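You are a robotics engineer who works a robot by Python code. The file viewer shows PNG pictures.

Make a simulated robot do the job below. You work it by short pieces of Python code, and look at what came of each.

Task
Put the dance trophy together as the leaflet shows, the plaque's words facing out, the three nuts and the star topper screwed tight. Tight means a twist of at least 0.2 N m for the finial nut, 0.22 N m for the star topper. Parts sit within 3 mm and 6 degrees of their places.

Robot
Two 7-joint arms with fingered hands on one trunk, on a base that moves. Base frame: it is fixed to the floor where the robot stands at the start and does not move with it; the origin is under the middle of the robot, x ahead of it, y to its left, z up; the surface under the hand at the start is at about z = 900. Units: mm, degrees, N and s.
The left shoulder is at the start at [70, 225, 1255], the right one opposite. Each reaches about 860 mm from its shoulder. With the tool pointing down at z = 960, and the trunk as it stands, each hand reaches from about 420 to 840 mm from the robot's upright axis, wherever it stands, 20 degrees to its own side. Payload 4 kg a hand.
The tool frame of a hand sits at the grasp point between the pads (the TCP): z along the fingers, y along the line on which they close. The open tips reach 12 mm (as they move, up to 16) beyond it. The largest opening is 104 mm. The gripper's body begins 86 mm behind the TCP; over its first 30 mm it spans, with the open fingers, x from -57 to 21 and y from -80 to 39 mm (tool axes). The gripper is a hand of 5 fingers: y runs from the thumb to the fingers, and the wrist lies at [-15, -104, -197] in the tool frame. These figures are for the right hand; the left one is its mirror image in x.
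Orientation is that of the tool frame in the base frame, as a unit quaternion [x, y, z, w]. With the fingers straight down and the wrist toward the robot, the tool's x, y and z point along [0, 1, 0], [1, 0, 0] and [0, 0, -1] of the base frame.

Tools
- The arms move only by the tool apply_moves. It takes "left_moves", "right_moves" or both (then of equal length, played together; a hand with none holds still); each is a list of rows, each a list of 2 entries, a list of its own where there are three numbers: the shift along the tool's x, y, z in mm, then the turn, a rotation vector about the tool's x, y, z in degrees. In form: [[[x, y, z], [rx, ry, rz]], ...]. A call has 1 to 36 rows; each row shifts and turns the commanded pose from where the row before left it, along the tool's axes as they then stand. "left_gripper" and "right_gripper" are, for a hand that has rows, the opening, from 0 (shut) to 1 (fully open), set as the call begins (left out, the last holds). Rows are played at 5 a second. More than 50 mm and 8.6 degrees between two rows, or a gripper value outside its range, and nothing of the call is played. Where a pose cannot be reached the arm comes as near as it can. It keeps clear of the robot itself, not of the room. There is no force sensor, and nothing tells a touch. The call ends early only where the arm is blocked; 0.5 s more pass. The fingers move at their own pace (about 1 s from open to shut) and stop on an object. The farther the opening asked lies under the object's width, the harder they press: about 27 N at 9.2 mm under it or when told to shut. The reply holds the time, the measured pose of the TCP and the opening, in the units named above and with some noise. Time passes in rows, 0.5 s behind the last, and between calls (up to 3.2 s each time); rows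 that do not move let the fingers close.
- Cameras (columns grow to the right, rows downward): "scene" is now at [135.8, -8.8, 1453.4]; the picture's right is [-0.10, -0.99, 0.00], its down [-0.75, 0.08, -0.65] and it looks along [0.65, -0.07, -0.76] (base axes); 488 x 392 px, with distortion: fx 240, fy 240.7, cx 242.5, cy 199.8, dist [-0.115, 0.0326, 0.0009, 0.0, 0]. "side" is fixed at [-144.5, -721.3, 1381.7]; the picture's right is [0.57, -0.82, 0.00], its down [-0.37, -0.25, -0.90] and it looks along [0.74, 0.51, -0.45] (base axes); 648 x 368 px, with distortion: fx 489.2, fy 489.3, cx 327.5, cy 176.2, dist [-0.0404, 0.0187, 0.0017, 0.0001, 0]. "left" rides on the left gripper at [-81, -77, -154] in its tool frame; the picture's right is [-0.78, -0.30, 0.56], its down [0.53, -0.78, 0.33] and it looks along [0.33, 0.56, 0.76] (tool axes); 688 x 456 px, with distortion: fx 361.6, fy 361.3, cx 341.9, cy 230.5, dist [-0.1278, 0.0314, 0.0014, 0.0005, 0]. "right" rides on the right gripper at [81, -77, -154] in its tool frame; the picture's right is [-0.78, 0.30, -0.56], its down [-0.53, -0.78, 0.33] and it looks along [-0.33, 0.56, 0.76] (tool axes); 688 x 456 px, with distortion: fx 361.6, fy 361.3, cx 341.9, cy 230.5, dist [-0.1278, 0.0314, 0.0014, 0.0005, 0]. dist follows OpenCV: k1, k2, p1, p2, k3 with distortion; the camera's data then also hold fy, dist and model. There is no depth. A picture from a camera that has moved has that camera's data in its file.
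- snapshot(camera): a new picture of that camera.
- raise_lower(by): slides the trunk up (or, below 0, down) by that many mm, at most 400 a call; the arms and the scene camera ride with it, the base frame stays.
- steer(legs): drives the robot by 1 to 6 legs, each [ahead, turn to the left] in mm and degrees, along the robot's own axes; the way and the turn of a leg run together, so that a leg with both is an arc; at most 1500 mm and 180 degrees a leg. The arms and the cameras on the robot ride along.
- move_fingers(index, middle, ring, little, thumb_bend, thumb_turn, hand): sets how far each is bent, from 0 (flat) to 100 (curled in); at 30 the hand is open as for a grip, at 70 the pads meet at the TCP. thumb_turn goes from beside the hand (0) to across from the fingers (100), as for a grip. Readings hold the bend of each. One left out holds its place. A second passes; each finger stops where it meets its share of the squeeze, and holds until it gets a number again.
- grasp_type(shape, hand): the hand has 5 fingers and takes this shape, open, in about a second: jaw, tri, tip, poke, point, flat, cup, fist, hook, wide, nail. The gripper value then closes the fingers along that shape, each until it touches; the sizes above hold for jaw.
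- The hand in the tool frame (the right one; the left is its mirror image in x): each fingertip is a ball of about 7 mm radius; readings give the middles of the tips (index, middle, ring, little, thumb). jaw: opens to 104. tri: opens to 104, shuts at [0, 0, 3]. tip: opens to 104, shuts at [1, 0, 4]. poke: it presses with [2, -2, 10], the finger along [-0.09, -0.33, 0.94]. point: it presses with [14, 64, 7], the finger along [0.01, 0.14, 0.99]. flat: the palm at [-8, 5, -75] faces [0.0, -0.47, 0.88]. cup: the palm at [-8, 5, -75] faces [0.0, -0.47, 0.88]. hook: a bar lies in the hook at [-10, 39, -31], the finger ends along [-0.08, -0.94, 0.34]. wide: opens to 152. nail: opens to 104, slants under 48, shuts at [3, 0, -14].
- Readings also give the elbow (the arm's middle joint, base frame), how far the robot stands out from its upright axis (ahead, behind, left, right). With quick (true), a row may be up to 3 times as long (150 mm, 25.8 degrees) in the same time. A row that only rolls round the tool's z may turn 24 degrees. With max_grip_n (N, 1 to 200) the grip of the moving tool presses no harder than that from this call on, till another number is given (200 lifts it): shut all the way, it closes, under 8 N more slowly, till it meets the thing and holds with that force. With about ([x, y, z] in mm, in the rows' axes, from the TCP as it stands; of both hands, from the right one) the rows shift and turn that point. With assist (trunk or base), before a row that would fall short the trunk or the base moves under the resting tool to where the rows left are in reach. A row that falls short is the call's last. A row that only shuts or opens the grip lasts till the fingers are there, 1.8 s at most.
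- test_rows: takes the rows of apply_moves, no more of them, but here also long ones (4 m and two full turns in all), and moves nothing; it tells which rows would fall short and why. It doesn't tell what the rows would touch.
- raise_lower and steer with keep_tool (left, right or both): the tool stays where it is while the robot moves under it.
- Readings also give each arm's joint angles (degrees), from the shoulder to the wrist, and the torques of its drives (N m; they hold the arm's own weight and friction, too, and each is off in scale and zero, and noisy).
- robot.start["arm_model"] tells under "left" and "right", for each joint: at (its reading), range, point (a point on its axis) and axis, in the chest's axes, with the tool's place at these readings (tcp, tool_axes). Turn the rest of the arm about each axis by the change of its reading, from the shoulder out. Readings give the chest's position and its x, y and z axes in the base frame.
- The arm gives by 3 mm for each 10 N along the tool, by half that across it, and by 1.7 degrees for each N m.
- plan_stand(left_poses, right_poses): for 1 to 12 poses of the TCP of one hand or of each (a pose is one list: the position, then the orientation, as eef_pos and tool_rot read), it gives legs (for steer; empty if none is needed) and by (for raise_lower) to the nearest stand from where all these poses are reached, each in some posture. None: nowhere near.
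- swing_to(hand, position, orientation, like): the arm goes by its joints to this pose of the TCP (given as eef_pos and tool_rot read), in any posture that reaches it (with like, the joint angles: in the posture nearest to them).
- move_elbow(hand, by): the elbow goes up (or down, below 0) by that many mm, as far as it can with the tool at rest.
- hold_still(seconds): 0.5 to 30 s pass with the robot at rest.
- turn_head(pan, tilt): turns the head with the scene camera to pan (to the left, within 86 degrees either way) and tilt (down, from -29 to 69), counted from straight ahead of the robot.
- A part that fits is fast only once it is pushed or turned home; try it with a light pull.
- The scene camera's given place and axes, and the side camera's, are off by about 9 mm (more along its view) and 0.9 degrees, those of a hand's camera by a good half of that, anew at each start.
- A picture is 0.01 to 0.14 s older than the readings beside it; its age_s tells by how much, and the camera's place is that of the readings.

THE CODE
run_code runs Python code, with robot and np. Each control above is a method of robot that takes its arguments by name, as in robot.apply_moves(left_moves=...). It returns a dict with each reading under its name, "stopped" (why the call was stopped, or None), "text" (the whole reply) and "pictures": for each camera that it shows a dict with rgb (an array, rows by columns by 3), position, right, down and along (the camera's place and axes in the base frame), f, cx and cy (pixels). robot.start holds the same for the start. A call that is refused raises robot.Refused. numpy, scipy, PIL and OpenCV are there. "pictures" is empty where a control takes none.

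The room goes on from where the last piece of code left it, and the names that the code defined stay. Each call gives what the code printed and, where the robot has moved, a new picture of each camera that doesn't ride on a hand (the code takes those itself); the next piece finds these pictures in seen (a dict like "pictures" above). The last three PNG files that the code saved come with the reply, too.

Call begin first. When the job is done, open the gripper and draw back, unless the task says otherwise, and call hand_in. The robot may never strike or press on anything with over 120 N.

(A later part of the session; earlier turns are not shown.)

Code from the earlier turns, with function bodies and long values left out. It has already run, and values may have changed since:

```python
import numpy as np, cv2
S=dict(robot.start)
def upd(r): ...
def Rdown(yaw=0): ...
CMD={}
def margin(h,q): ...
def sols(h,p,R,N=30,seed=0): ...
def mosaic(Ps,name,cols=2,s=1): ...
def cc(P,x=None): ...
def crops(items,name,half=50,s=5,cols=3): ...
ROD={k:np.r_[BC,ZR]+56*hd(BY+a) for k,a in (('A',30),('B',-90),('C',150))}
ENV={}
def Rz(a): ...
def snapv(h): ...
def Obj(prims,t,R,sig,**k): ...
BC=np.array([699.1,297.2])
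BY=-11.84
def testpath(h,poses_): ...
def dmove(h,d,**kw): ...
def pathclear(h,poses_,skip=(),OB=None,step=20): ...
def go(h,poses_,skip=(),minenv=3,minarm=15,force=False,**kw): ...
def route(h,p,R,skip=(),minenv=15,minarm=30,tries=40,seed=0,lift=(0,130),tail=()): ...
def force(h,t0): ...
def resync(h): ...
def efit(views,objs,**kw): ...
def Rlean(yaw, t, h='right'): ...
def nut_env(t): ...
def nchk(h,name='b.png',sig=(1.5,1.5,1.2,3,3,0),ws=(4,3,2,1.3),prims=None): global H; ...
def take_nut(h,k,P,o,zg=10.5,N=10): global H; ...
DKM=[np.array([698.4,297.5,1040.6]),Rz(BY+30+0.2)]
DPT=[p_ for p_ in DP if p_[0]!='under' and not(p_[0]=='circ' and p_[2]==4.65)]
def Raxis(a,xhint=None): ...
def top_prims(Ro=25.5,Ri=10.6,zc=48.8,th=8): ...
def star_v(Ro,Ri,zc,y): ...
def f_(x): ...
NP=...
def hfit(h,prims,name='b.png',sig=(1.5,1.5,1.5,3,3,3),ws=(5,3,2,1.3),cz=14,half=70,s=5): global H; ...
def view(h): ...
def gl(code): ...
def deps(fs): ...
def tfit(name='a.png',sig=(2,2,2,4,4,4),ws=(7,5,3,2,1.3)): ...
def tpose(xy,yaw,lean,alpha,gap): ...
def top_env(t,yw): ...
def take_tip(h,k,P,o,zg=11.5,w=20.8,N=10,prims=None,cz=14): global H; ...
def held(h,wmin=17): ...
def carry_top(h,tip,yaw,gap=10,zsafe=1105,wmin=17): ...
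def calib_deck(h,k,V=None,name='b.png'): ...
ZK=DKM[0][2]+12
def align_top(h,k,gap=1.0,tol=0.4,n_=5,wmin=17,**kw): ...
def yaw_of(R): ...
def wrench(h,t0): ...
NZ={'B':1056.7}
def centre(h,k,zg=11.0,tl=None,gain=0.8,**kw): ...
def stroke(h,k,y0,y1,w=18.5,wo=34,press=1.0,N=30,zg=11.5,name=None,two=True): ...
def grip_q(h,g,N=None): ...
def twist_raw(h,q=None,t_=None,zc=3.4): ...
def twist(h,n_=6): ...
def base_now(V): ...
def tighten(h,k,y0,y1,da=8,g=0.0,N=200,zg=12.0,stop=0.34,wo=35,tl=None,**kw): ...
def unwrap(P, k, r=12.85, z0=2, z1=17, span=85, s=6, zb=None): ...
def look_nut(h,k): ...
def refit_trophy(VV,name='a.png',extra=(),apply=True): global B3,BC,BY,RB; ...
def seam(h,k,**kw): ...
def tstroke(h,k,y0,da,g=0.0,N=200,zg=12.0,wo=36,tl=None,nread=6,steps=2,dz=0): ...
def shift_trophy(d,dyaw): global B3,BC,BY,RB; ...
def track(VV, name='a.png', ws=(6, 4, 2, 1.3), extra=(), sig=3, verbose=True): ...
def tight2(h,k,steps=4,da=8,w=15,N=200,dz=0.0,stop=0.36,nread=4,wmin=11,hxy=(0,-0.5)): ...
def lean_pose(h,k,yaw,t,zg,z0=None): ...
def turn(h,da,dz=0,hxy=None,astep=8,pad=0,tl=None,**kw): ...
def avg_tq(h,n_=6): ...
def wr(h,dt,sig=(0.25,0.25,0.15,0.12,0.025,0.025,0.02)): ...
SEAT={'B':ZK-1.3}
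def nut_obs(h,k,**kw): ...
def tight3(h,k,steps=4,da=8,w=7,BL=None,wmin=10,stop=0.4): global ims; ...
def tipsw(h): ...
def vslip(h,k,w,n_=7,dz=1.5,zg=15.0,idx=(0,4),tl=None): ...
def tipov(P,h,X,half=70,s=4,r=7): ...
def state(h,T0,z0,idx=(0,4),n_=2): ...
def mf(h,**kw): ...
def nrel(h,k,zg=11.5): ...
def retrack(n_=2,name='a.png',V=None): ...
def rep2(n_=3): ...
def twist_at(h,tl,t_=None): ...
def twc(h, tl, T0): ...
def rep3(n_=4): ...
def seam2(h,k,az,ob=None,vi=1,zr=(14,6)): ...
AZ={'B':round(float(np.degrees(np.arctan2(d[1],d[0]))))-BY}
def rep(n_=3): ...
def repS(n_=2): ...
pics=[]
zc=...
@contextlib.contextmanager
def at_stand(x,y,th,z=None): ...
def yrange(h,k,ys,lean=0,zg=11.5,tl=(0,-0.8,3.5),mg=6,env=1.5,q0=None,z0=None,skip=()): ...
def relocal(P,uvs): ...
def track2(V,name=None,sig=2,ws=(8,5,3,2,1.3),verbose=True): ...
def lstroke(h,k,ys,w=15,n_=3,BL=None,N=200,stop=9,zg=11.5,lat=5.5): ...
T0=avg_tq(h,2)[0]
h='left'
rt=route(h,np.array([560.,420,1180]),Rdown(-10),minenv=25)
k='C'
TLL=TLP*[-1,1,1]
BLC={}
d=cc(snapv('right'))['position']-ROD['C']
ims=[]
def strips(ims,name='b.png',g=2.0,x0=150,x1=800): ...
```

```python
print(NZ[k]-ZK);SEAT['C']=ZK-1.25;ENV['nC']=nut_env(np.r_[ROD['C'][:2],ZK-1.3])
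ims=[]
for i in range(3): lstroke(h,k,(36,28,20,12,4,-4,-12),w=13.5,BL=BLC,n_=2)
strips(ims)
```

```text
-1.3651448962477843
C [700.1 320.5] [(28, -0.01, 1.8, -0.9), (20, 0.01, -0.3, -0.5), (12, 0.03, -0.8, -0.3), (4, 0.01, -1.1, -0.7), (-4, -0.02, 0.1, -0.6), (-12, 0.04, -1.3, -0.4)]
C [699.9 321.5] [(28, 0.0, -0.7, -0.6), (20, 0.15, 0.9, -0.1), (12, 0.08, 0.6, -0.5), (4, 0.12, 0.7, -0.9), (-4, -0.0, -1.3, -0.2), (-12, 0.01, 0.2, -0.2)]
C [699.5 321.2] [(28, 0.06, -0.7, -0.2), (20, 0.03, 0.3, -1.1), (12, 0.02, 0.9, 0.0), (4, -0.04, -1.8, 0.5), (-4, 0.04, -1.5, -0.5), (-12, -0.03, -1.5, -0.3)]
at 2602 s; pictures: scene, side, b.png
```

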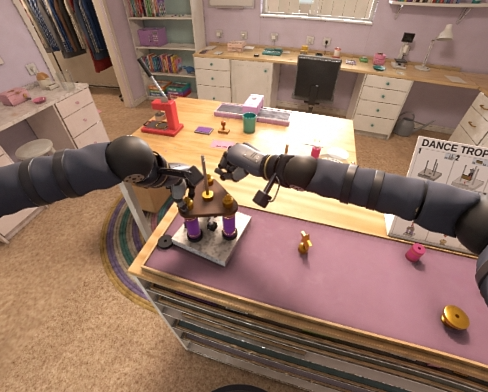

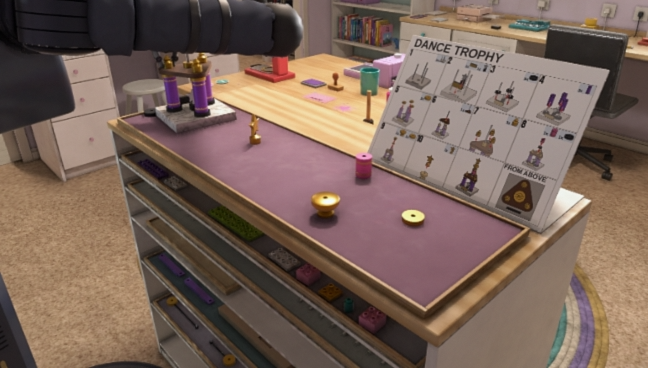

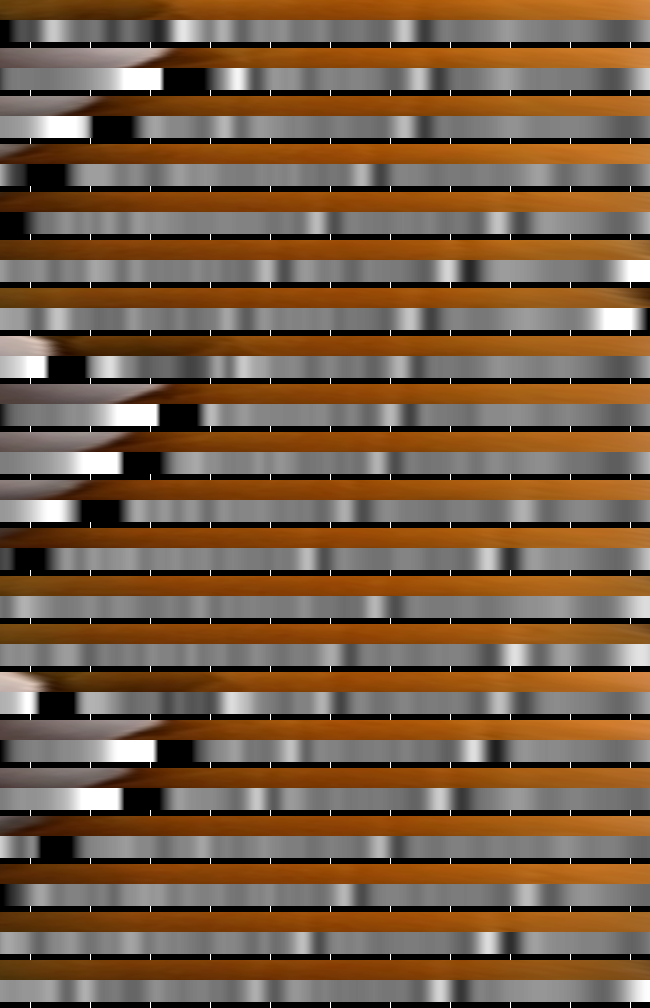

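```python
grip_q(h,36/104);turn(h,15-yaw_of(CMD[h][1]));dmove(h,[0,0,25],verbose=False,pad=1);resync(h)
def nut_heights(V,name=None):
    objs=[Obj(DPT,DKM[0],DKM[1],[0.3,0.3,0.05,0,0,0.2],self=['deck','rodD'],name='deck',step=2)]+[Obj(NP,np.r_[ROD[kk][:2],ZK-1.3],np.eye(3),(0.5,0.5,1.0,0.3,0.3,0),name=kk,step=0.8,self=['rod'+kk,'n'+kk]) for kk in 'ABC']
    o=efit(V,objs,ws=(4,2.5,1.5),name=name,s=1.3,camsig=(0.9,0.06),verbose=False)
    return [round(float(x['t'][2]-o[0]['d'][2]-ZK),2) for x in o[1:]],[round(float(x['sd'][2]),2) for x in o[1:]]
for i in range(3): print(nut_heights([snapv(h),snapv('right')],'a.png'))
PR=snapv('right');crops([(PR,np.r_[ROD[kk][:2],ZK+3]) for kk in 'ABC'],'b.png',half=55,s=5)
```

```text
([-1.34, -0.87, -1.26], [0.11, 0.11, 0.1])
([-1.34, -0.86, -1.25], [0.11, 0.11, 0.1])
([-1.35, -0.81, -1.27], [0.11, 0.11, 0.1])
crop 0 origin 216 218
crop 1 origin 122 320
crop 2 origin 46 132
at 2606 s; pictures: scene, side, a.png, b.png
```

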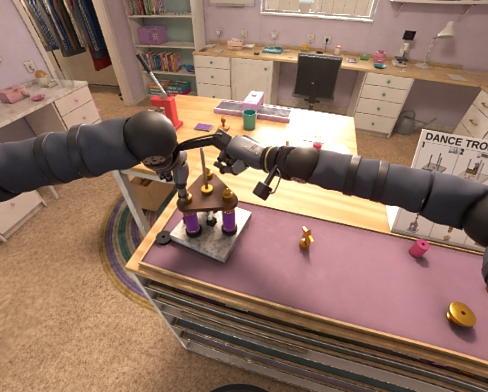

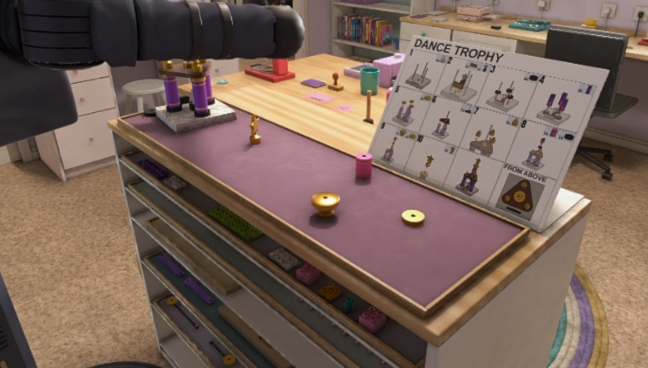

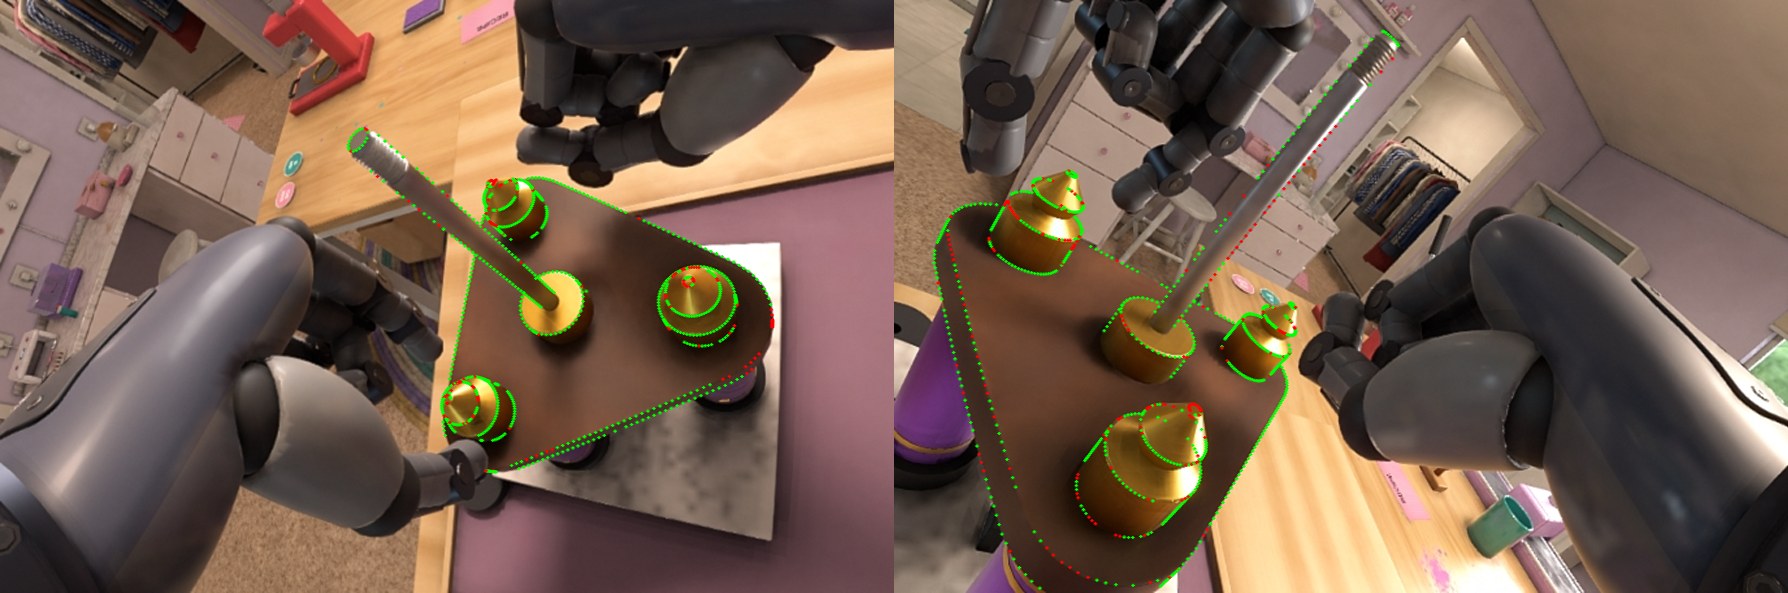

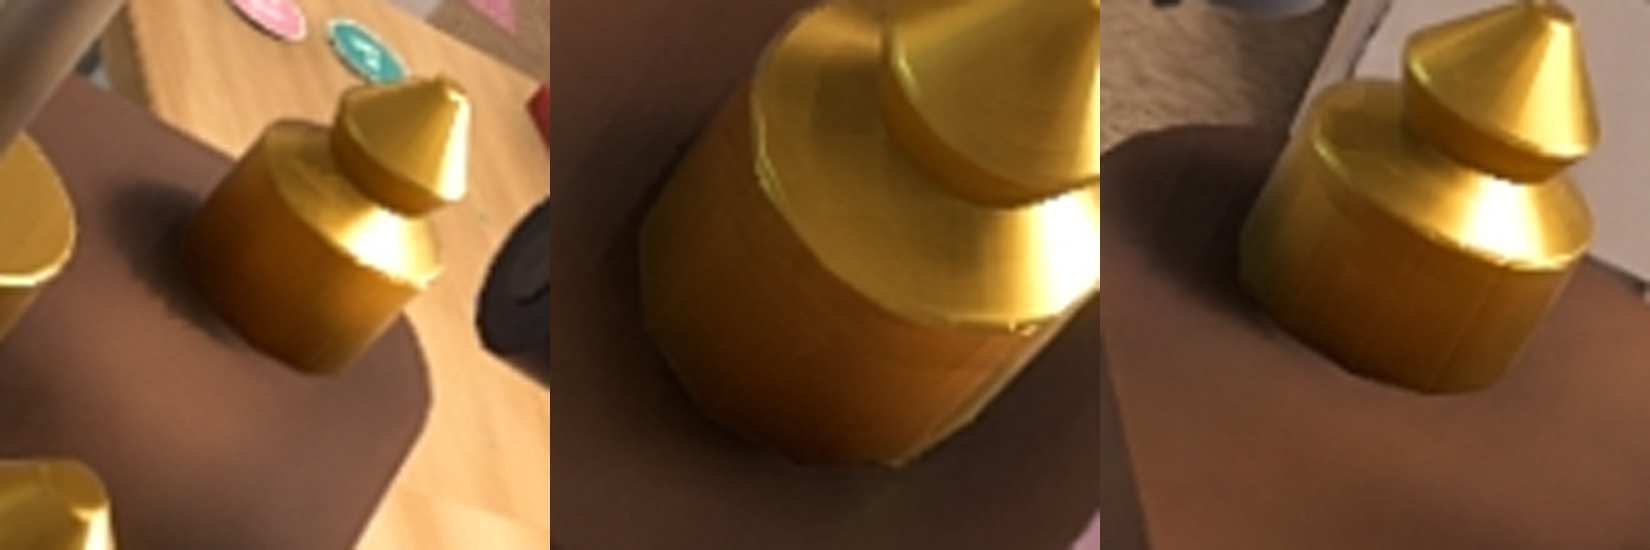

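```python
R=Rdown(15);c_=np.r_[ROD[k][:2],ZK-1.3+15.5];go(h,[(c_-R@TLL,R)],pad=1,step=10,minenv=1);grip_q(h,34/104)
for w in (17,13):
    i=vslip(h,k,w,n_=8,dz=2.0,zg=15.5);grip_q(h,34/104);dmove(h,[0,0,2.0*i],pad=1,verbose=False)
```

```text
path (3.7, 'nC') 60 left at [ 664.5  364.5 1070.2] err [ 0.43  0.14 -0.56] [ 0.03  0.41 -0.3 ] w 33.3 t 2606.9
e [ 0.77  0.85 -0.91]
0 lag -0.1 F [ 0.91 -1.38  1.6 ] tipz [11.63 12.18] w 20.6 [[-0.2, 16.3, 3.6], [0.8, -20.0, 3.3]]
1 lag 2.1 F [ 2.04 -1.3  -2.79] tipz [11.83 12.39] w 20.8 [[-0.2, 16.3, 3.6], [0.8, -20.0, 3.3]]
2 lag 3.1 F [ 1.27 -2.65 -5.71] tipz [10.62 11.67] w 21.0 [[-1.4, 16.0, 3.9], [-1.0, -19.1, 2.9]]
3 lag 4.7 F [ 2.13 -3.02 -7.98] tipz [10.22 11.27] w 21.0 [[-1.4, 16.0, 3.9], [-1.0, -19.1, 2.9]]
4 lag 4.6 F [ 2.25 -3.58 -8.94] tipz [8.15 9.74] w 20.7 [[-1.4, 16.0, 3.9], [1.4, -19.3, 2.3]]
e [-0.05 -0.47  0.44]
0 lag 0.7 F [ 1.99 -1.33  0.61] tipz [12.17 13.43] w 19.6 [[0.6, 15.0, 3.5], [-2.1, -17.6, 2.4]]
1 lag 2.4 F [ 0.63 -1.92 -1.3 ] tipz [11.24 12.37] w 19.7 [[-0.1, 15.3, 4.1], [-0.6, -19.2, 3.2]]
2 lag 4.2 F [ 1.31 -1.21 -5.83] tipz [11.72 12.47] w 19.8 [[-0.5, 15.8, 3.5], [-0.8, -18.8, 2.8]]
3 lag 6.1 F [ 1.93 -1.46 -7.6 ] tipz [11.62 12.37] w 19.8 [[-0.5, 15.8, 3.5], [-0.8, -18.8, 2.8]]
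4 lag 6.5 F [  0.87  -1.46 -10.  ] tipz [10.09 11.2 ] w 20.1 [[-0.5, 15.8, 3.5], [-1.3, -17.6, 2.3]]
5 lag 7.9 F [  1.7   -2.22 -11.8 ] tipz [ 9.66 10.63] w 20.3 [[0.1, 15.4, 3.3], [-1.3, -17.6, 2.3]]
6 lag 6.5 F [ 1.12 -4.29 -9.23] tipz [7.88 7.9 ] w 20.5 [[-0.6, 10.8, 1.7], [0.5, -15.5, 1.6]]
at 2624 s; pictures: scene, side
```

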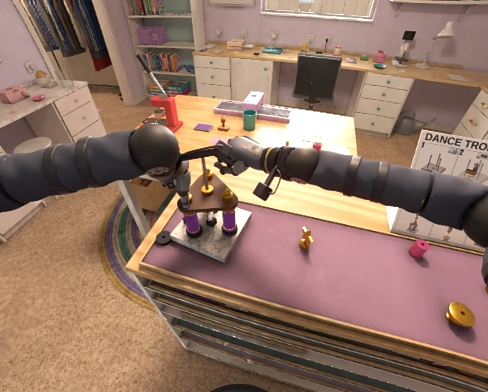

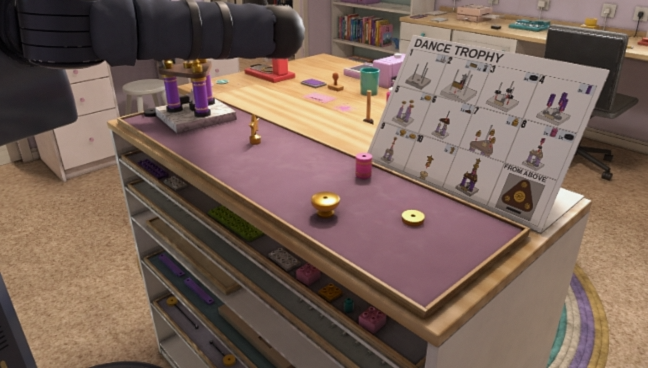

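```python
grip_q(h,38/104);resync(h);dmove(h,[0,0,40],step=12,pad=1,verbose=False)
TLS=np.array([-0.2,-0.8,3.5]);R=Rlean(35,82,h);p=np.r_[ROD[k][:2],ZK+15]-R@TLS;pre=p-R[:,2]*50+[0,0,15]
rt=route(h,pre,R,tail=[(p,R)],minenv=8,minarm=15,lift=(0,60));go(h,rt,pad=1,step=20,minarm=12);resync(h);resync('right');go(h,[(pre,R)],pad=1)
track2([snapv(h),snapv('right')],name='a.png');p=np.r_[ROD[k][:2],ZK+15]-R@TLS
go(h,[(p+[0,0,2]-R[:,2]*20,R),(p,R)],pad=1,step=8,minenv=1);zc=16.3
for zg in (16.3,14.3,12.8,11.3,10.3):
    dmove(h,[0,0,zg-zc],verbose=False);zc=zg
    for j in range(2): ob,e_=centre(h,k,zg,tl=TLS)
    T0=avg_tq(h,2)[0];grip_q(h,0,3);upd(robot.hold_still(seconds=1.0));ft=np.array(S[h+'_fingertips']);ob=nut_obs(h,k);d=ft[[0,4]]@ob['P']['TR'].T-ob['rel']
    print(zg,'w',S[h+'_gripper_width'],'sep',round(ft[0,1]-ft[4,1],1),'rho',np.round(np.linalg.norm(d[:,:2],axis=1),1),'z',np.round(d[:,2],1),'F',np.round(force(h,T0),1))
    grip_q(h,34/104,3)
```

```text
no route {'ik': False, 'env': (31.8, 'nC'), 'arm': 80, 'mg': 0, 'q': array([ -1.45,  70.2 , -24.93, 133.94, -26.43, -30.99, 172.  ])}
Traceback (most recent call last):
  File "code278", line 3, in <module>
    rt=route(h,pre,R,tail=[(p,R)],minenv=8,minarm=15,lift=(0,60));go(h,rt,pad=1,step=20,minarm=12);resync(h);resync('right');go(h,[(pre,R)],pad=1)
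                                                                  ~~^^^^^^^^^^^^^^^^^^^^^^^^^^^^^^
  File "code37", line 36, in go
    pc=pathclear(h,poses_,skip);t=testpath(h,poses_)
  File "code37", line 28, in pathclear
    for p,R in poses_:
               ^^^^^^
TypeError: 'NoneType' object is not iterable
at 2626 s; pictures: scene, side
```

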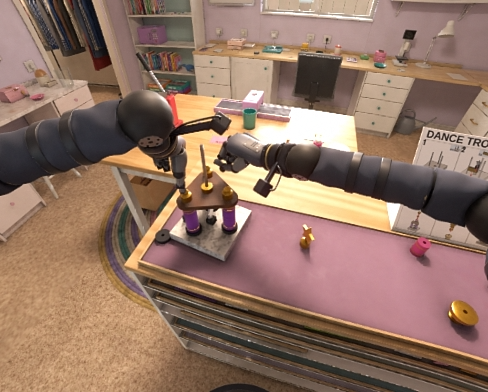

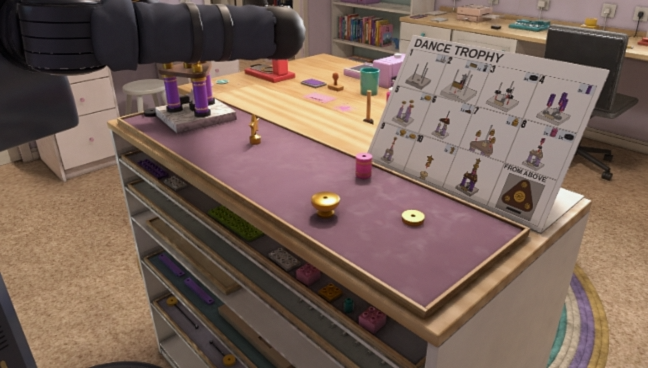

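```python
print(S['left_joint angles'],S['chest position'])
for y in (-20,-10,0,10,20,30):
    R=Rlean(y,82,h);p=np.r_[ROD[k][:2],ZK+13]-R@TLS;pre=p-R[:,2]*50+[0,0,15]
    ps=[(CMD[h][0]+[0,20,0],Rlean(min(y,0),25,h)),(pre+[0,0,15],Rlean(y,60,h)),(pre,R),(p,R)]
    pc=pathclear(h,ps);print(y,pc['ik'],pc['env'],pc['mg'],pc['q'],testpath(h,ps)[:60],[ (np.round(q),round(margin(h,q).min())) for q in sols(h,p,R,N=8)[:1]])
```

```text
[88.8, 43.9, -78.5, 117.6, 57.3, -97.0, 82.6] [138.4, 197.1, 1254.5]
-20 True (4.6, 'nC') 9 [ 42.88  56.84 -53.48  87.08 153.44 -49.4   -7.56] every row is in reach [(array([ 69.,  61., -92.,  87.,   2.,  46., 153.]), 19)]
-10 True (4.6, 'nC') 6 [ 37.34  61.74 -51.71  96.67 156.05 -34.59  -8.62] every row is in reach [(array([ 65.,  66., -89.,  97.,   8.,  33., 147.]), 25)]
0 True (4.6, 'nC') 0 [ 31.29  65.22 -49.15 105.5  159.42 -19.5  -11.32] every row is in reach [(array([ 58.,  70., -84., 106.,  22.,  20., 133.]), 38)]
10 True (4.6, 'nC') 10 [ 21.55  65.39 -41.38 113.5  147.7   -5.    -1.18] every row is in reach [(array([   3.,   34.,   -1.,  113.,  -95.,   39., -139.]), 31)]
20 True (4.6, 'nC') 0 [ 17.05  65.18 -40.05 120.48 -22.42 -10.93 167.49] every row is in reach [(array([   1.,   47.,  -13.,  120., -127.,   19., -101.]), 24)]
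30 True (4.6, 'nC') 0 [ 11.09  60.61 -35.79 126.2  -20.7  -25.9  160.89] every row is in reach [(array([ 27.,  67., -56., 126., 147.,  31.,   0.]), 17)]
at 2626 s; pictures: scene, side
```

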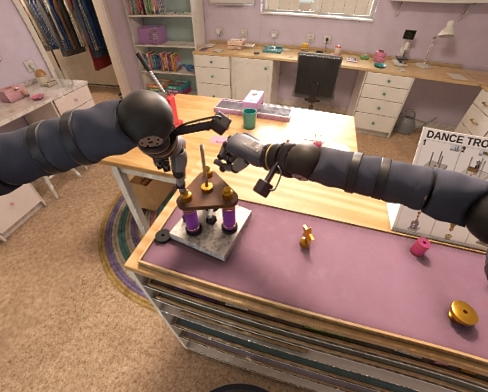

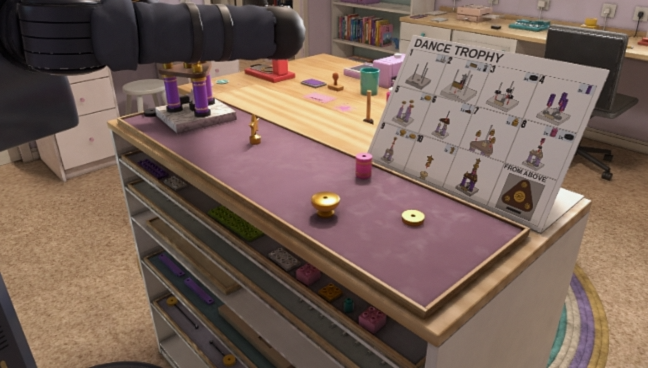

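```python
y=-5;R=Rlean(y,82,h);p=np.r_[ROD[k][:2],ZK+15]-R@TLS;pre=p-R[:,2]*50+[0,0,15]
go(h,[(CMD[h][0]+[0,20,0],Rlean(-5,25,h)),(pre+[0,0,15],Rlean(y,60,h)),(pre,R)],pad=1,step=20,minarm=12);resync(h);resync('right');go(h,[(pre,R)],pad=1);print(S['left_joint angles'])
track2([snapv(h),snapv('right')],name='a.png');p=np.r_[ROD[k][:2],ZK+15]-R@TLS
go(h,[(p+[0,0,2]-R[:,2]*20,R),(p,R)],pad=1,step=8,minenv=1);zc=16.3
def probe(zg,tl):
    for j in range(2): ob,e_=centre(h,k,zg,tl=tl)
    T0=avg_tq(h,2)[0];grip_q(h,0,3);upd(robot.hold_still(seconds=1.0));ft=np.array(S[h+'_fingertips']);ob=nut_obs(h,k);d=ft[[0,4]]@ob['P']['TR'].T-ob['rel']
    print(zg,'yaw',round(yaw_of(CMD[h][1])),'w',S[h+'_gripper_width'],'sep',round(ft[0,1]-ft[4,1],1),'rho',np.round(np.linalg.norm(d[:,:2],axis=1),1),'z',np.round(d[:,2],1),'F',np.round(force(h,T0),1))
    grip_q(h,34/104,3)
for zg in (16.3,14.3,12.8,11.3,10.3):
    dmove(h,[0,0,zg-zc],verbose=False);zc=zg;probe(zg,TLS)
```

```text
path (20.5, 'nC') 70 left at [ 669.3  416.9 1090.3] err [ 0.53  0.21 -0.  ] [ 0.31 -0.19  0.1 ] w 36.7 t 2630.6
path (39.3, 'nC') 107 left at [ 669.6  417.1 1090.8] err [0.83 0.41 0.5 ] [ 0.2  -0.27 -0.36] w 36.7 t 2631.7
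[29.1, 65.5, -38.5, 97.3, 152.2, -36.6, -2.7]
moved [ 0.2 -0.6] 0.27 now [699.7 320.6] -19.5
path (4.6, 'nC') 73 left at [ 666.   366.6 1068.2] err [ 1.55  0.03 -0.14] [ 0.2  -0.27 -0.36] w 36.7 t 2634.3
16.3 yaw -5 w 19.2 sep 36.5 rho [18.2 18.3] z [16.8 16.5] F [1.5 0.2 0.2]
14.3 yaw -5 w 21.0 sep 36.7 rho [17.8 19. ] z [13.4 13.7] F [-1.9  1.4  0.1]
12.8 yaw -5 w 24.8 sep 38.1 rho [18.6 19.5] z [12.6 12.7] F [0.6 0.5 0.3]
11.3 yaw -5 w 21.5 sep 36.9 rho [18.8 18.2] z [ 9.6 10. ] F [ 0.5 -0.1 -0.6]
10.3 yaw -5 w 22.8 sep 37.4 rho [18.8 18.7] z [10.3 10.5] F [ 1.4 -0.5 -0.4]
at 2659 s; pictures: scene, side, a.png
```

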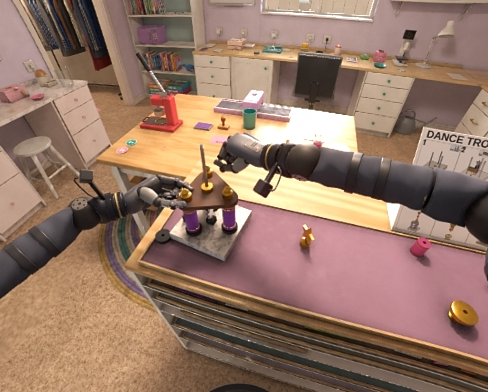

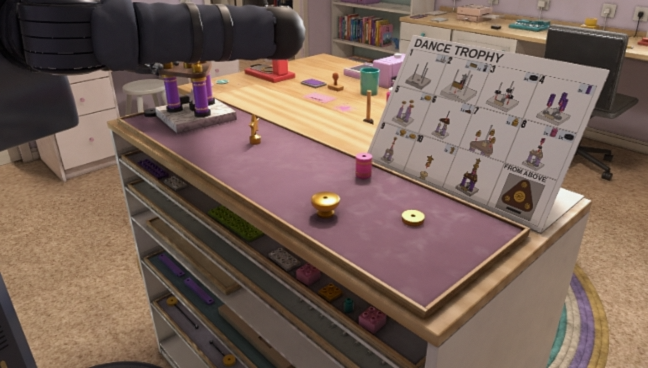

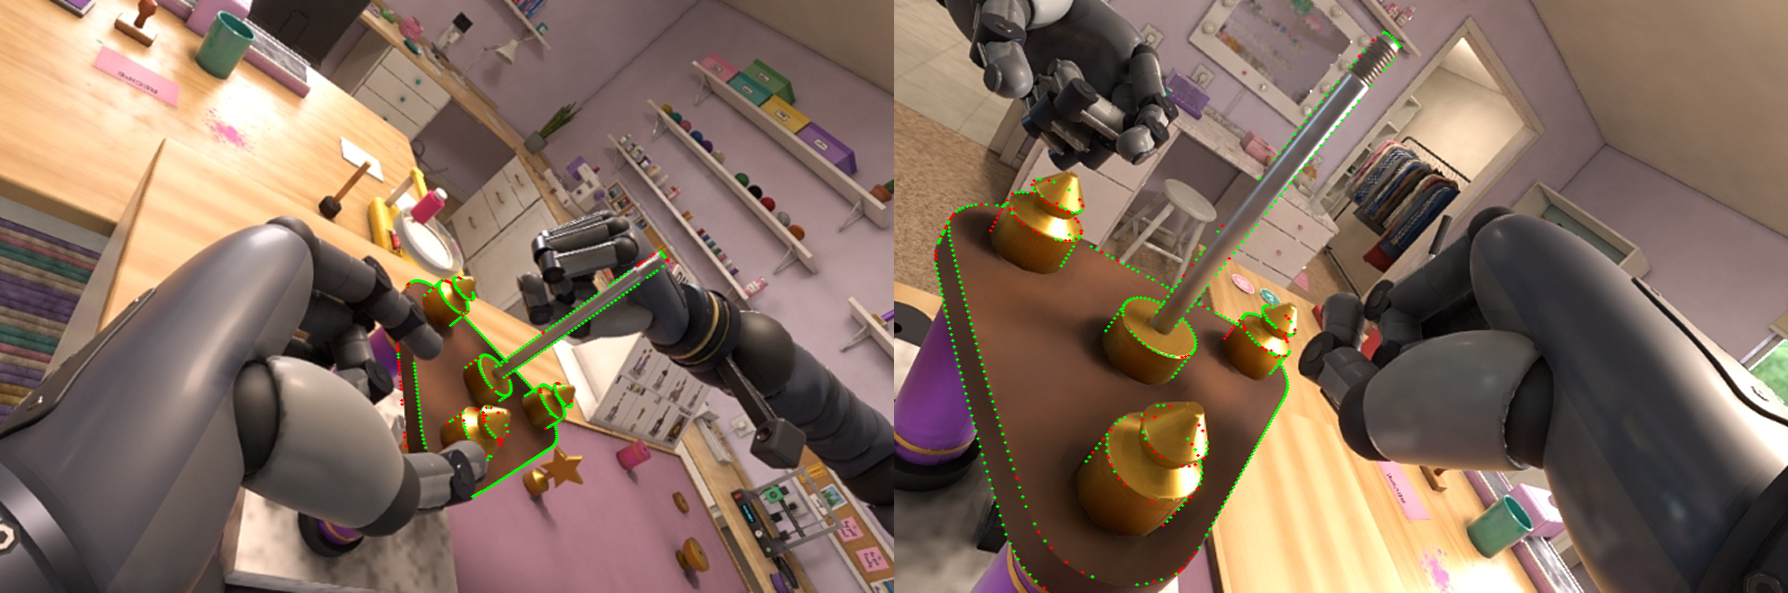

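```python
def side_out(h,back=45):
    grip_q(h,38/104,200);resync(h);R=CMD[h][1];dmove(h,-R[:,2]*back+[0,0,15],step=12,pad=1,verbose=False);resync(h)
dmove(h,[0,0,3],verbose=False);side_out(h);R=Rdown(5);p=np.r_[ROD[k][:2],ZK-1.3+12]-R@TLL
go(h,[(CMD[h][0]+[0,0,15],Rlean(-5,60,h)),(p+[0,20,45],Rlean(-5,25,h)),(p+[0,0,40],R)],pad=1,step=20,minarm=12);resync(h);resync('right');go(h,[(p+[0,0,35],R),(p,R)],pad=1,step=12,minenv=1);print(S['left_joint angles'])
ims=[]
for i in range(3): lstroke(h,k,(36,28,20,12,4,-4,-12),w=12,BL=BLC,n_=2,zg=12.5)
strips(ims)
```

```text
path (19.4, 'nC') 59 left at [ 664.9  364.1 1106.1] err [ 0.77  0.67 -1.16] [-0.57  0.06  0.19] w 35.9 t 2666.2
path (3.2, 'deck') 51 left at [ 664.   362.7 1068.4] err [-0.13 -0.73  1.14] [ 0.17 -0.15 -0.06] w 35.9 t 2668.0
[73.7, 45.7, -69.1, 119.9, 48.5, -92.5, 70.6]
C [699.7 320.4] [(28, 0.1, 0.0, 4.4)]
C [699.6 321.2] [(28, 0.04, -3.9, -0.3), (20, 0.02, 0.9, -0.2), (12, 0.11, 3.1, -0.7), (4, 0.03, 4.0, -1.0), (-4, 0.21, 3.4, -0.0), (-12, 0.18, -3.8, -6.6)]
C [699.9 321.3] [(28, 0.15, 0.1, 4.2)]
at 2692 s; pictures: scene, side, b.png
```

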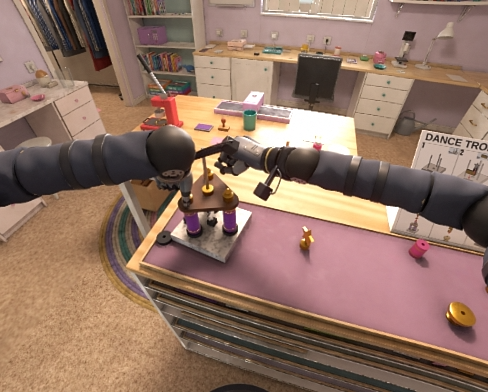

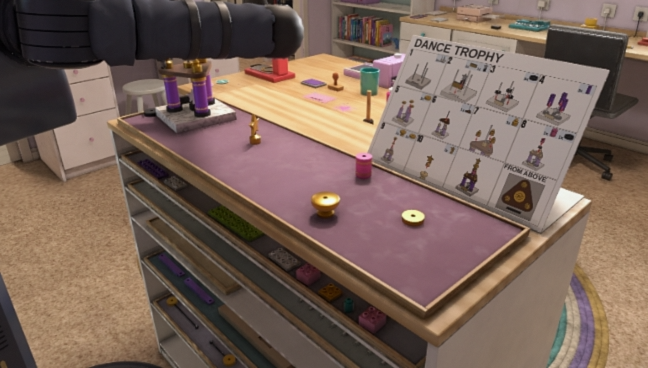

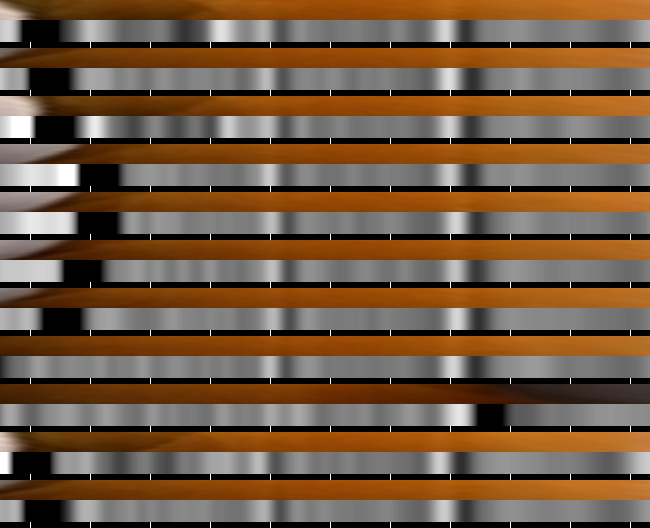

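```python
grip_q(h,38/104);resync(h);dmove(h,[0,0,40],step=12,pad=1,verbose=False);turn(h,5-yaw_of(CMD[h][1]))
TLS=np.array([-0.2,-0.8,-4.5]);y=-1;R=Rlean(y,80,h);p=np.r_[ROD[k][:2],ZK+12.5]-R@TLS;pre=p-R[:,2]*50+[0,0,15]
go(h,[(CMD[h][0]+[0,20,0],Rlean(-5,25,h)),(pre+[0,0,15],Rlean(-5,60,h)),(pre,R)],pad=1,step=20,minarm=12);resync(h);resync('right');go(h,[(pre,R)],pad=1);print(S['left_joint angles'])
track2([snapv(h),snapv('right')],name='a.png');p=np.r_[ROD[k][:2],ZK+12.5]-R@TLS
print(pathclear(h,[(p,R),(np.r_[ROD[k][:2],ZK+12.5]-Rz(-20)@R@TLS,Rz(-20)@R)],skip=('nC','rodC')))
go(h,[(p+[0,0,2]-R[:,2]*20,R),(p,R)],pad=1,step=8,minenv=1)
def repS(n_=1):
    T=avg_tq(h,n_)[0];F,Mz,Mh,sd=wr(h,T-T0)
    ob,im=seam2(h,k,AZ[k]);ims.append(im);P=ob['P'];r_=P['TR'].T@(ob['rel']+[0,0,13.8]);ft=np.array(S[h+'_fingertips'])[[0,4]]
    print('yaw',round(yaw_of(CMD[h][1])),'w',S[h+'_gripper_width'],'F tool',np.round(P['TR'].T@F,1),'Mz',round(Mz,2),'ft',ft.tolist(),'nut',np.round(r_,1),'shift',np.round(ob['t'][:2]-ROD[k][:2],1));pics.append(tipov(ob['V'][1],h,np.r_[ROD[k][:2],ZK+12],half=60,s=3));return r_
for i in range(2): ob,e_=centre(h,k,13.8,tl=TLS)
T0=avg_tq(h,4)[0];ims=[];pics=[];r0=repS()
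for w in (15,7,0):
    grip_q(h,w/104,200);r_=repS()
    if abs(r_[2]-r0[2])>5: break
mosaic(pics,'a.png',4);strips(ims)
```

```text
path (19.8, 'nC') 65 left at [ 665.6  407.  1087.7] err [ 0.19 -2.01 -0.56] [-0.08 -0.32  0.11] w 38.2 t 2700.9
path (32.0, 'nC') 103 left at [ 666.   409.1 1088.9] err [0.59 0.09 0.64] [-0.19  0.14  0.03] w 38.2 t 2701.5
[28.4, 68.6, -41.6, 102.8, 154.0, -27.3, -4.3]
moved [-0.1 -0.9] 0.19 now [699.8 320.4] -19.7
{'ik': True, 'env': (0.5, 'deck'), 'arm': 63, 'mg': 13, 'q': array([ 40.64,  55.  , -49.73,  87.29, 147.43, -50.34,  -4.93])}
path (2.9, 'deck') 71 left at [ 664.7  358.4 1065.8] err [ 0.36 -0.33  1.22] [-0.19  0.14  0.03] w 38.2 t 2704.0
yaw -1 w 38.7 F tool [-0.1 -2.4 -0.9] Mz -0.36 ft [[0.8, 26.0, 4.0], [-0.1, -26.5, 3.0]] nut [ 0.3 -0.9 -4.3] shift [0.5 0.8]
yaw -1 w 15.4 F tool [-0.9 -1.6  0. ] Mz -0.4 ft [[-1.5, 12.3, 3.9], [0.3, -15.2, 2.8]] nut [ 0.1 -0.4 -4.5] shift [0.7 0.5]
yaw -1 w 6.8 F tool [-6.  -1.2 -6.5] Mz -0.12 ft [[-3.8, 7.8, 3.8], [0.2, -12.2, 2.9]] nut [-1.9 -0.5 -7.3] shift [0.8 0.9]
yaw -1 w 1.5 F tool [-5.8 -4.1 -6.7] Mz 0.08 ft [[-1.7, 6.9, 4.2], [0.2, -12.2, 2.9]] nut [-1.6 -1.8 -7.2] shift [0.9 1.1]
at 2710 s; pictures: scene, side, a.png, b.png
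```

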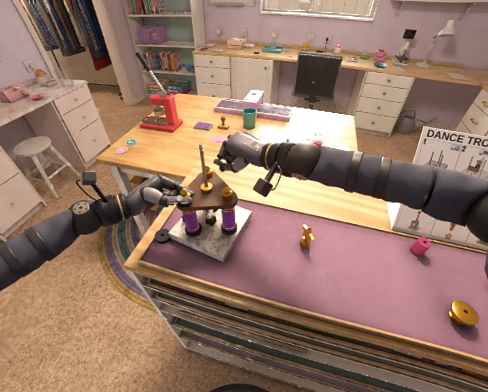

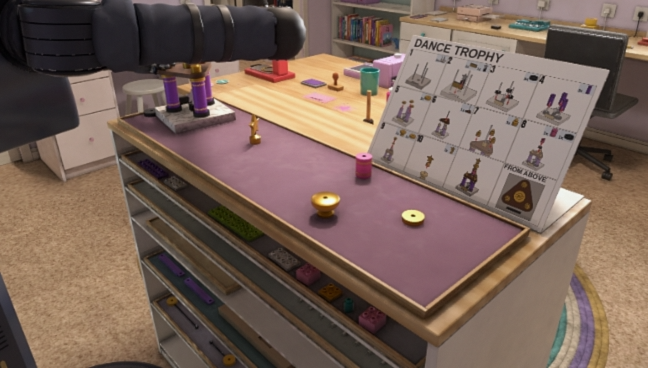

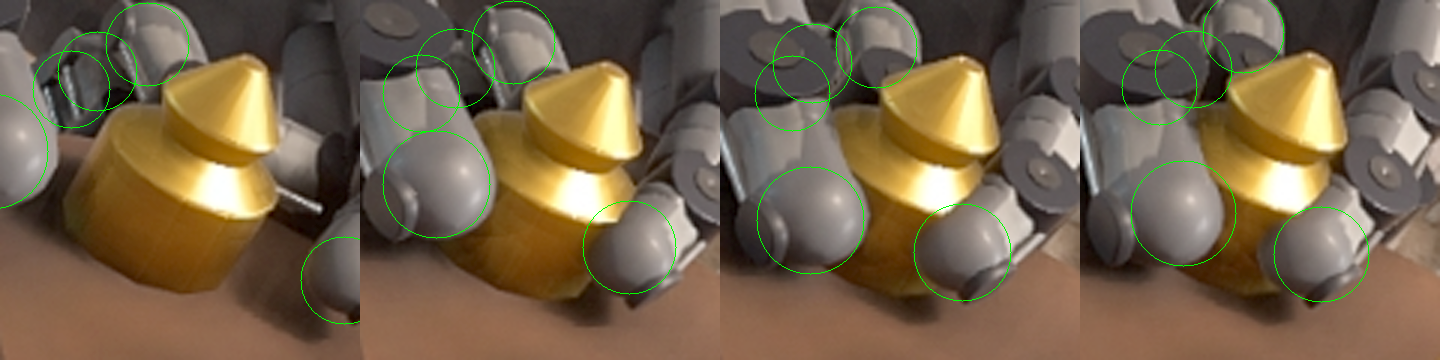

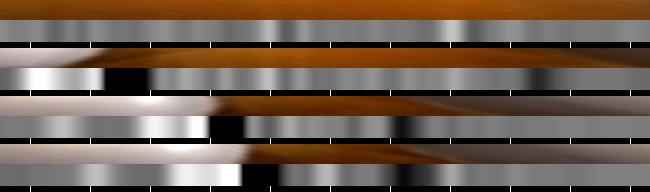

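```python
TLS2=np.array([-0.2,-1.0,-6.0])
for i in range(4):
    turn(h,-4.5,tl=TLS2);r_=repS()
    if r_[2]>-2 or r_[2]<-12: break
grip_q(h,14/104);grip_q(h,38/104);repS();mosaic(pics[4:],'a.png',5);strips(ims)
```

```text
yaw -5 w 0.0 F tool [-1.6  0.7 -5. ] Mz 0.28 ft [[-1.5, 5.0, 3.8], [0.2, -14.5, 3.5]] nut [ 0.8 -0.8 -9.3] shift [-0.7 -0.1]
yaw -10 w 0.0 F tool [-2.4  7.3 -5.5] Mz 0.91 ft [[-1.9, 4.8, 3.7], [1.5, -15.0, 4.6]] nut [ 1.1  1.  -7.6] shift [ 0.3 -0.9]
yaw -14 w 0.0 F tool [-5.1  4.1 -6.2] Mz 0.75 ft [[-2.5, 4.4, 3.3], [1.0, -16.2, 4.1]] nut [-0.8  0.6 -8.4] shift [-0.5 -0.2]
yaw -19 w 0.0 F tool [-5.2  7.3 -5.9] Mz 0.99 ft [[-0.4, 5.4, 5.2], [2.2, -17.4, 4.5]] nut [ 0.9 -0.4 -7.6] shift [-0.8 -0.5]
yaw -19 w 37.7 F tool [-2.1  3.9  0.1] Mz 0.8 ft [[-0.5, 25.3, 4.2], [-0.2, -26.7, 2.6]] nut [ 1.  -0.1 -3.4] shift [-0.8 -0.8]
at 2727 s; pictures: scene, side, a.png, b.png
```

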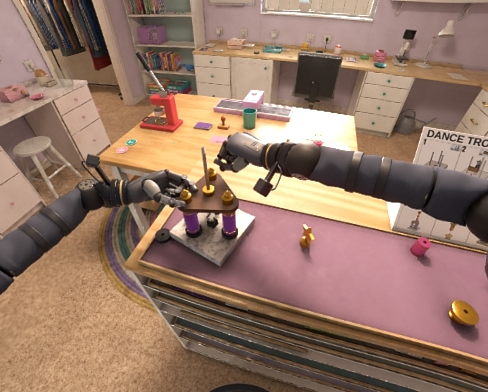

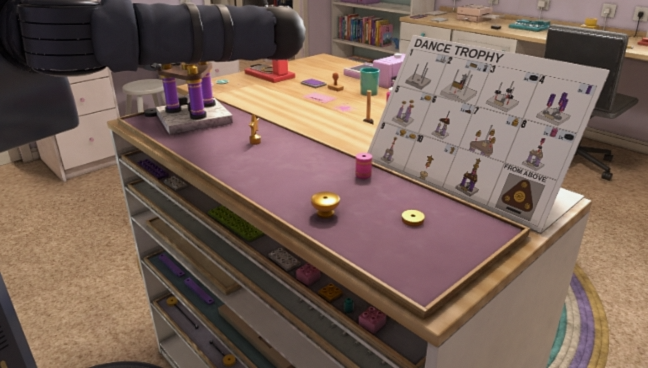

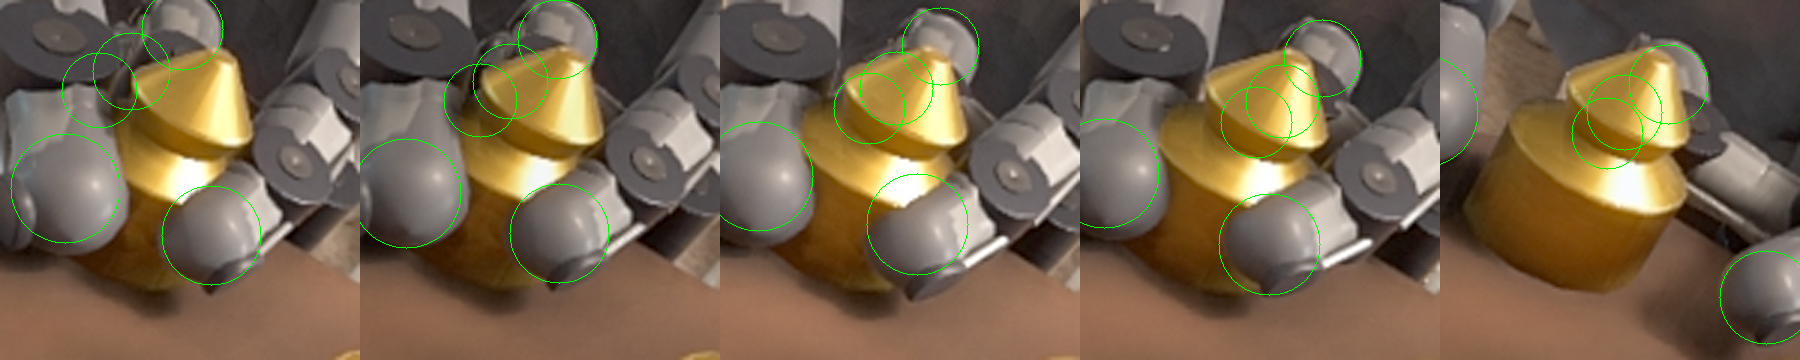

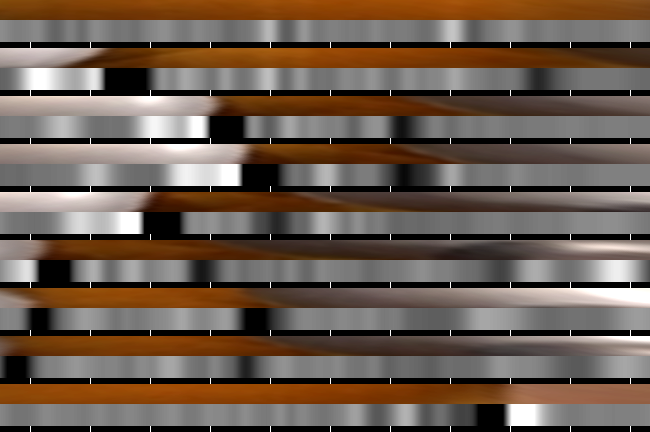

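```python
BC0,BY0,RC0=BC.copy(),BY,ROD['C'].copy()
side_out(h,45);resync('right');V=[snapv(h),snapv('right')];mosaic(V,'b.png',2,s=1.4)
```

```text
at 2729 s; pictures: scene, side, b.png
```

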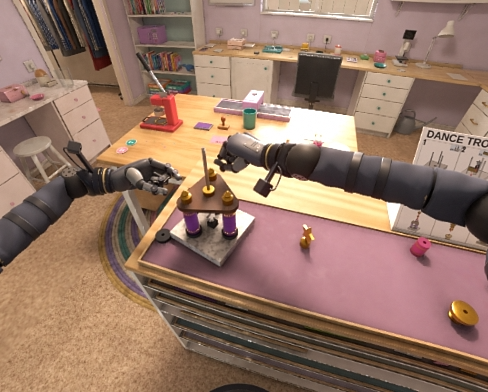

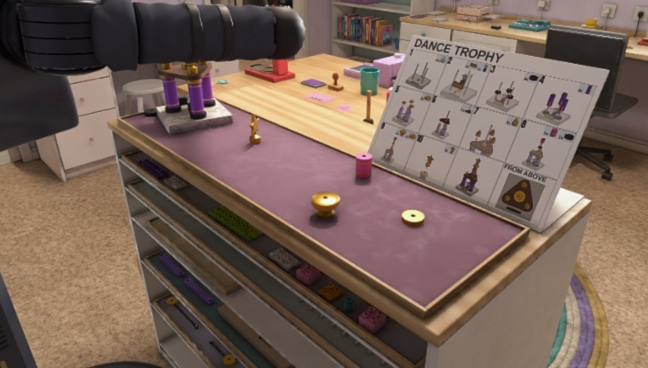

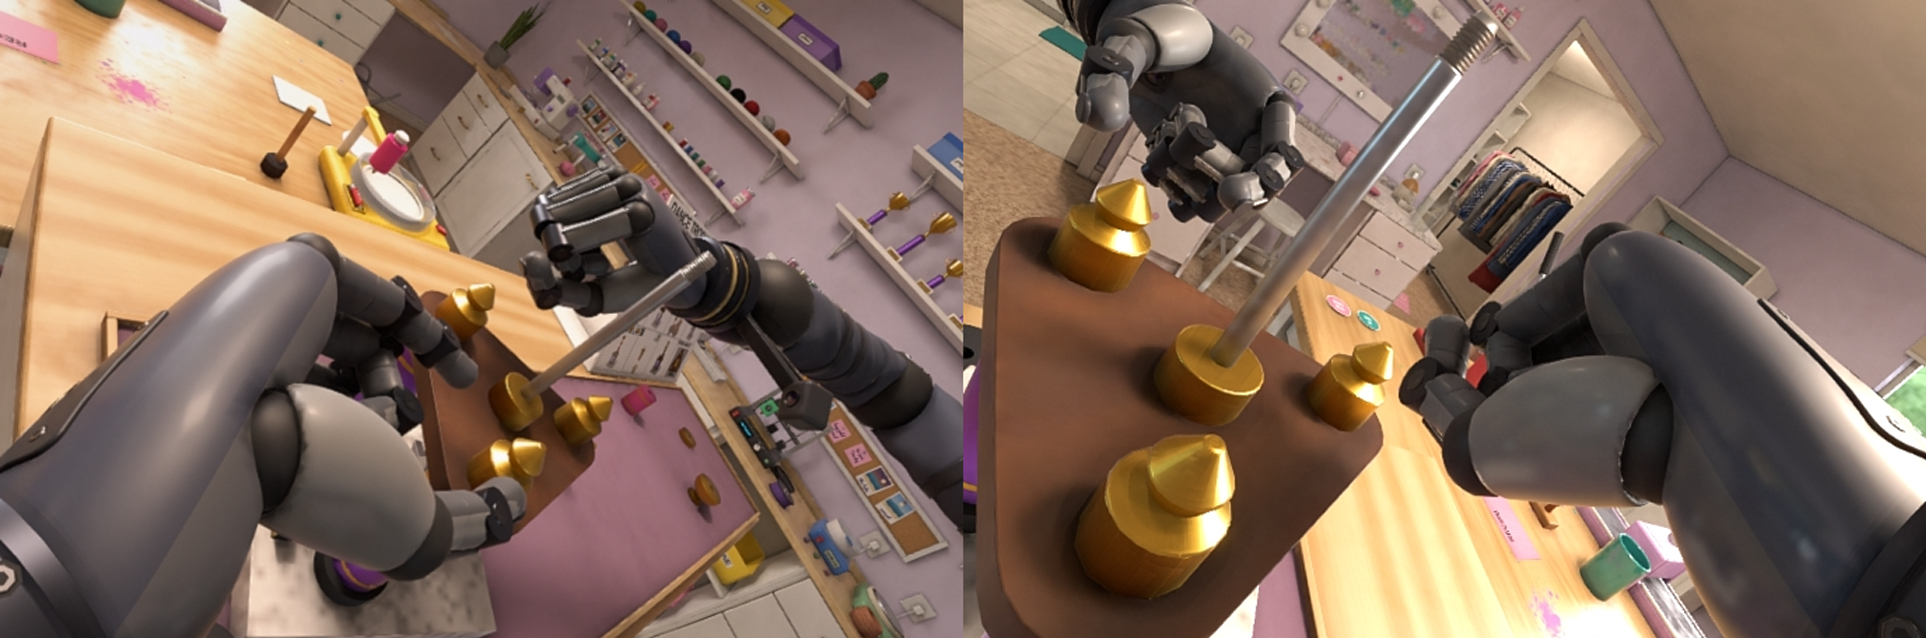

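```python
relocal(V[1],{'A':((1384-963)/1.4,344/1.4),'B':((1213-963)/1.4,443/1.4),'C':((1138-963)/1.4,182/1.4)})
track2(V,name='a.png',sig=3,ws=(10,7,5,3,2,1.3));print('C moved',ROD['C'][:2]-RC0[:2],'yaw',BY-BY0)
ims=[ims[0],seam2(h,k,AZ[k])[1]];strips(ims)
```

```text
[-11.75  -6.56] -7.738130448287202 [54.64 55.63 55.38]
moved [0.1 0.2] 0.16 now [688.1 314. ] -27.3
C moved [-5.71 -2.  ] yaw -7.578411554228161
at 2729 s; pictures: a.png, b.png
```

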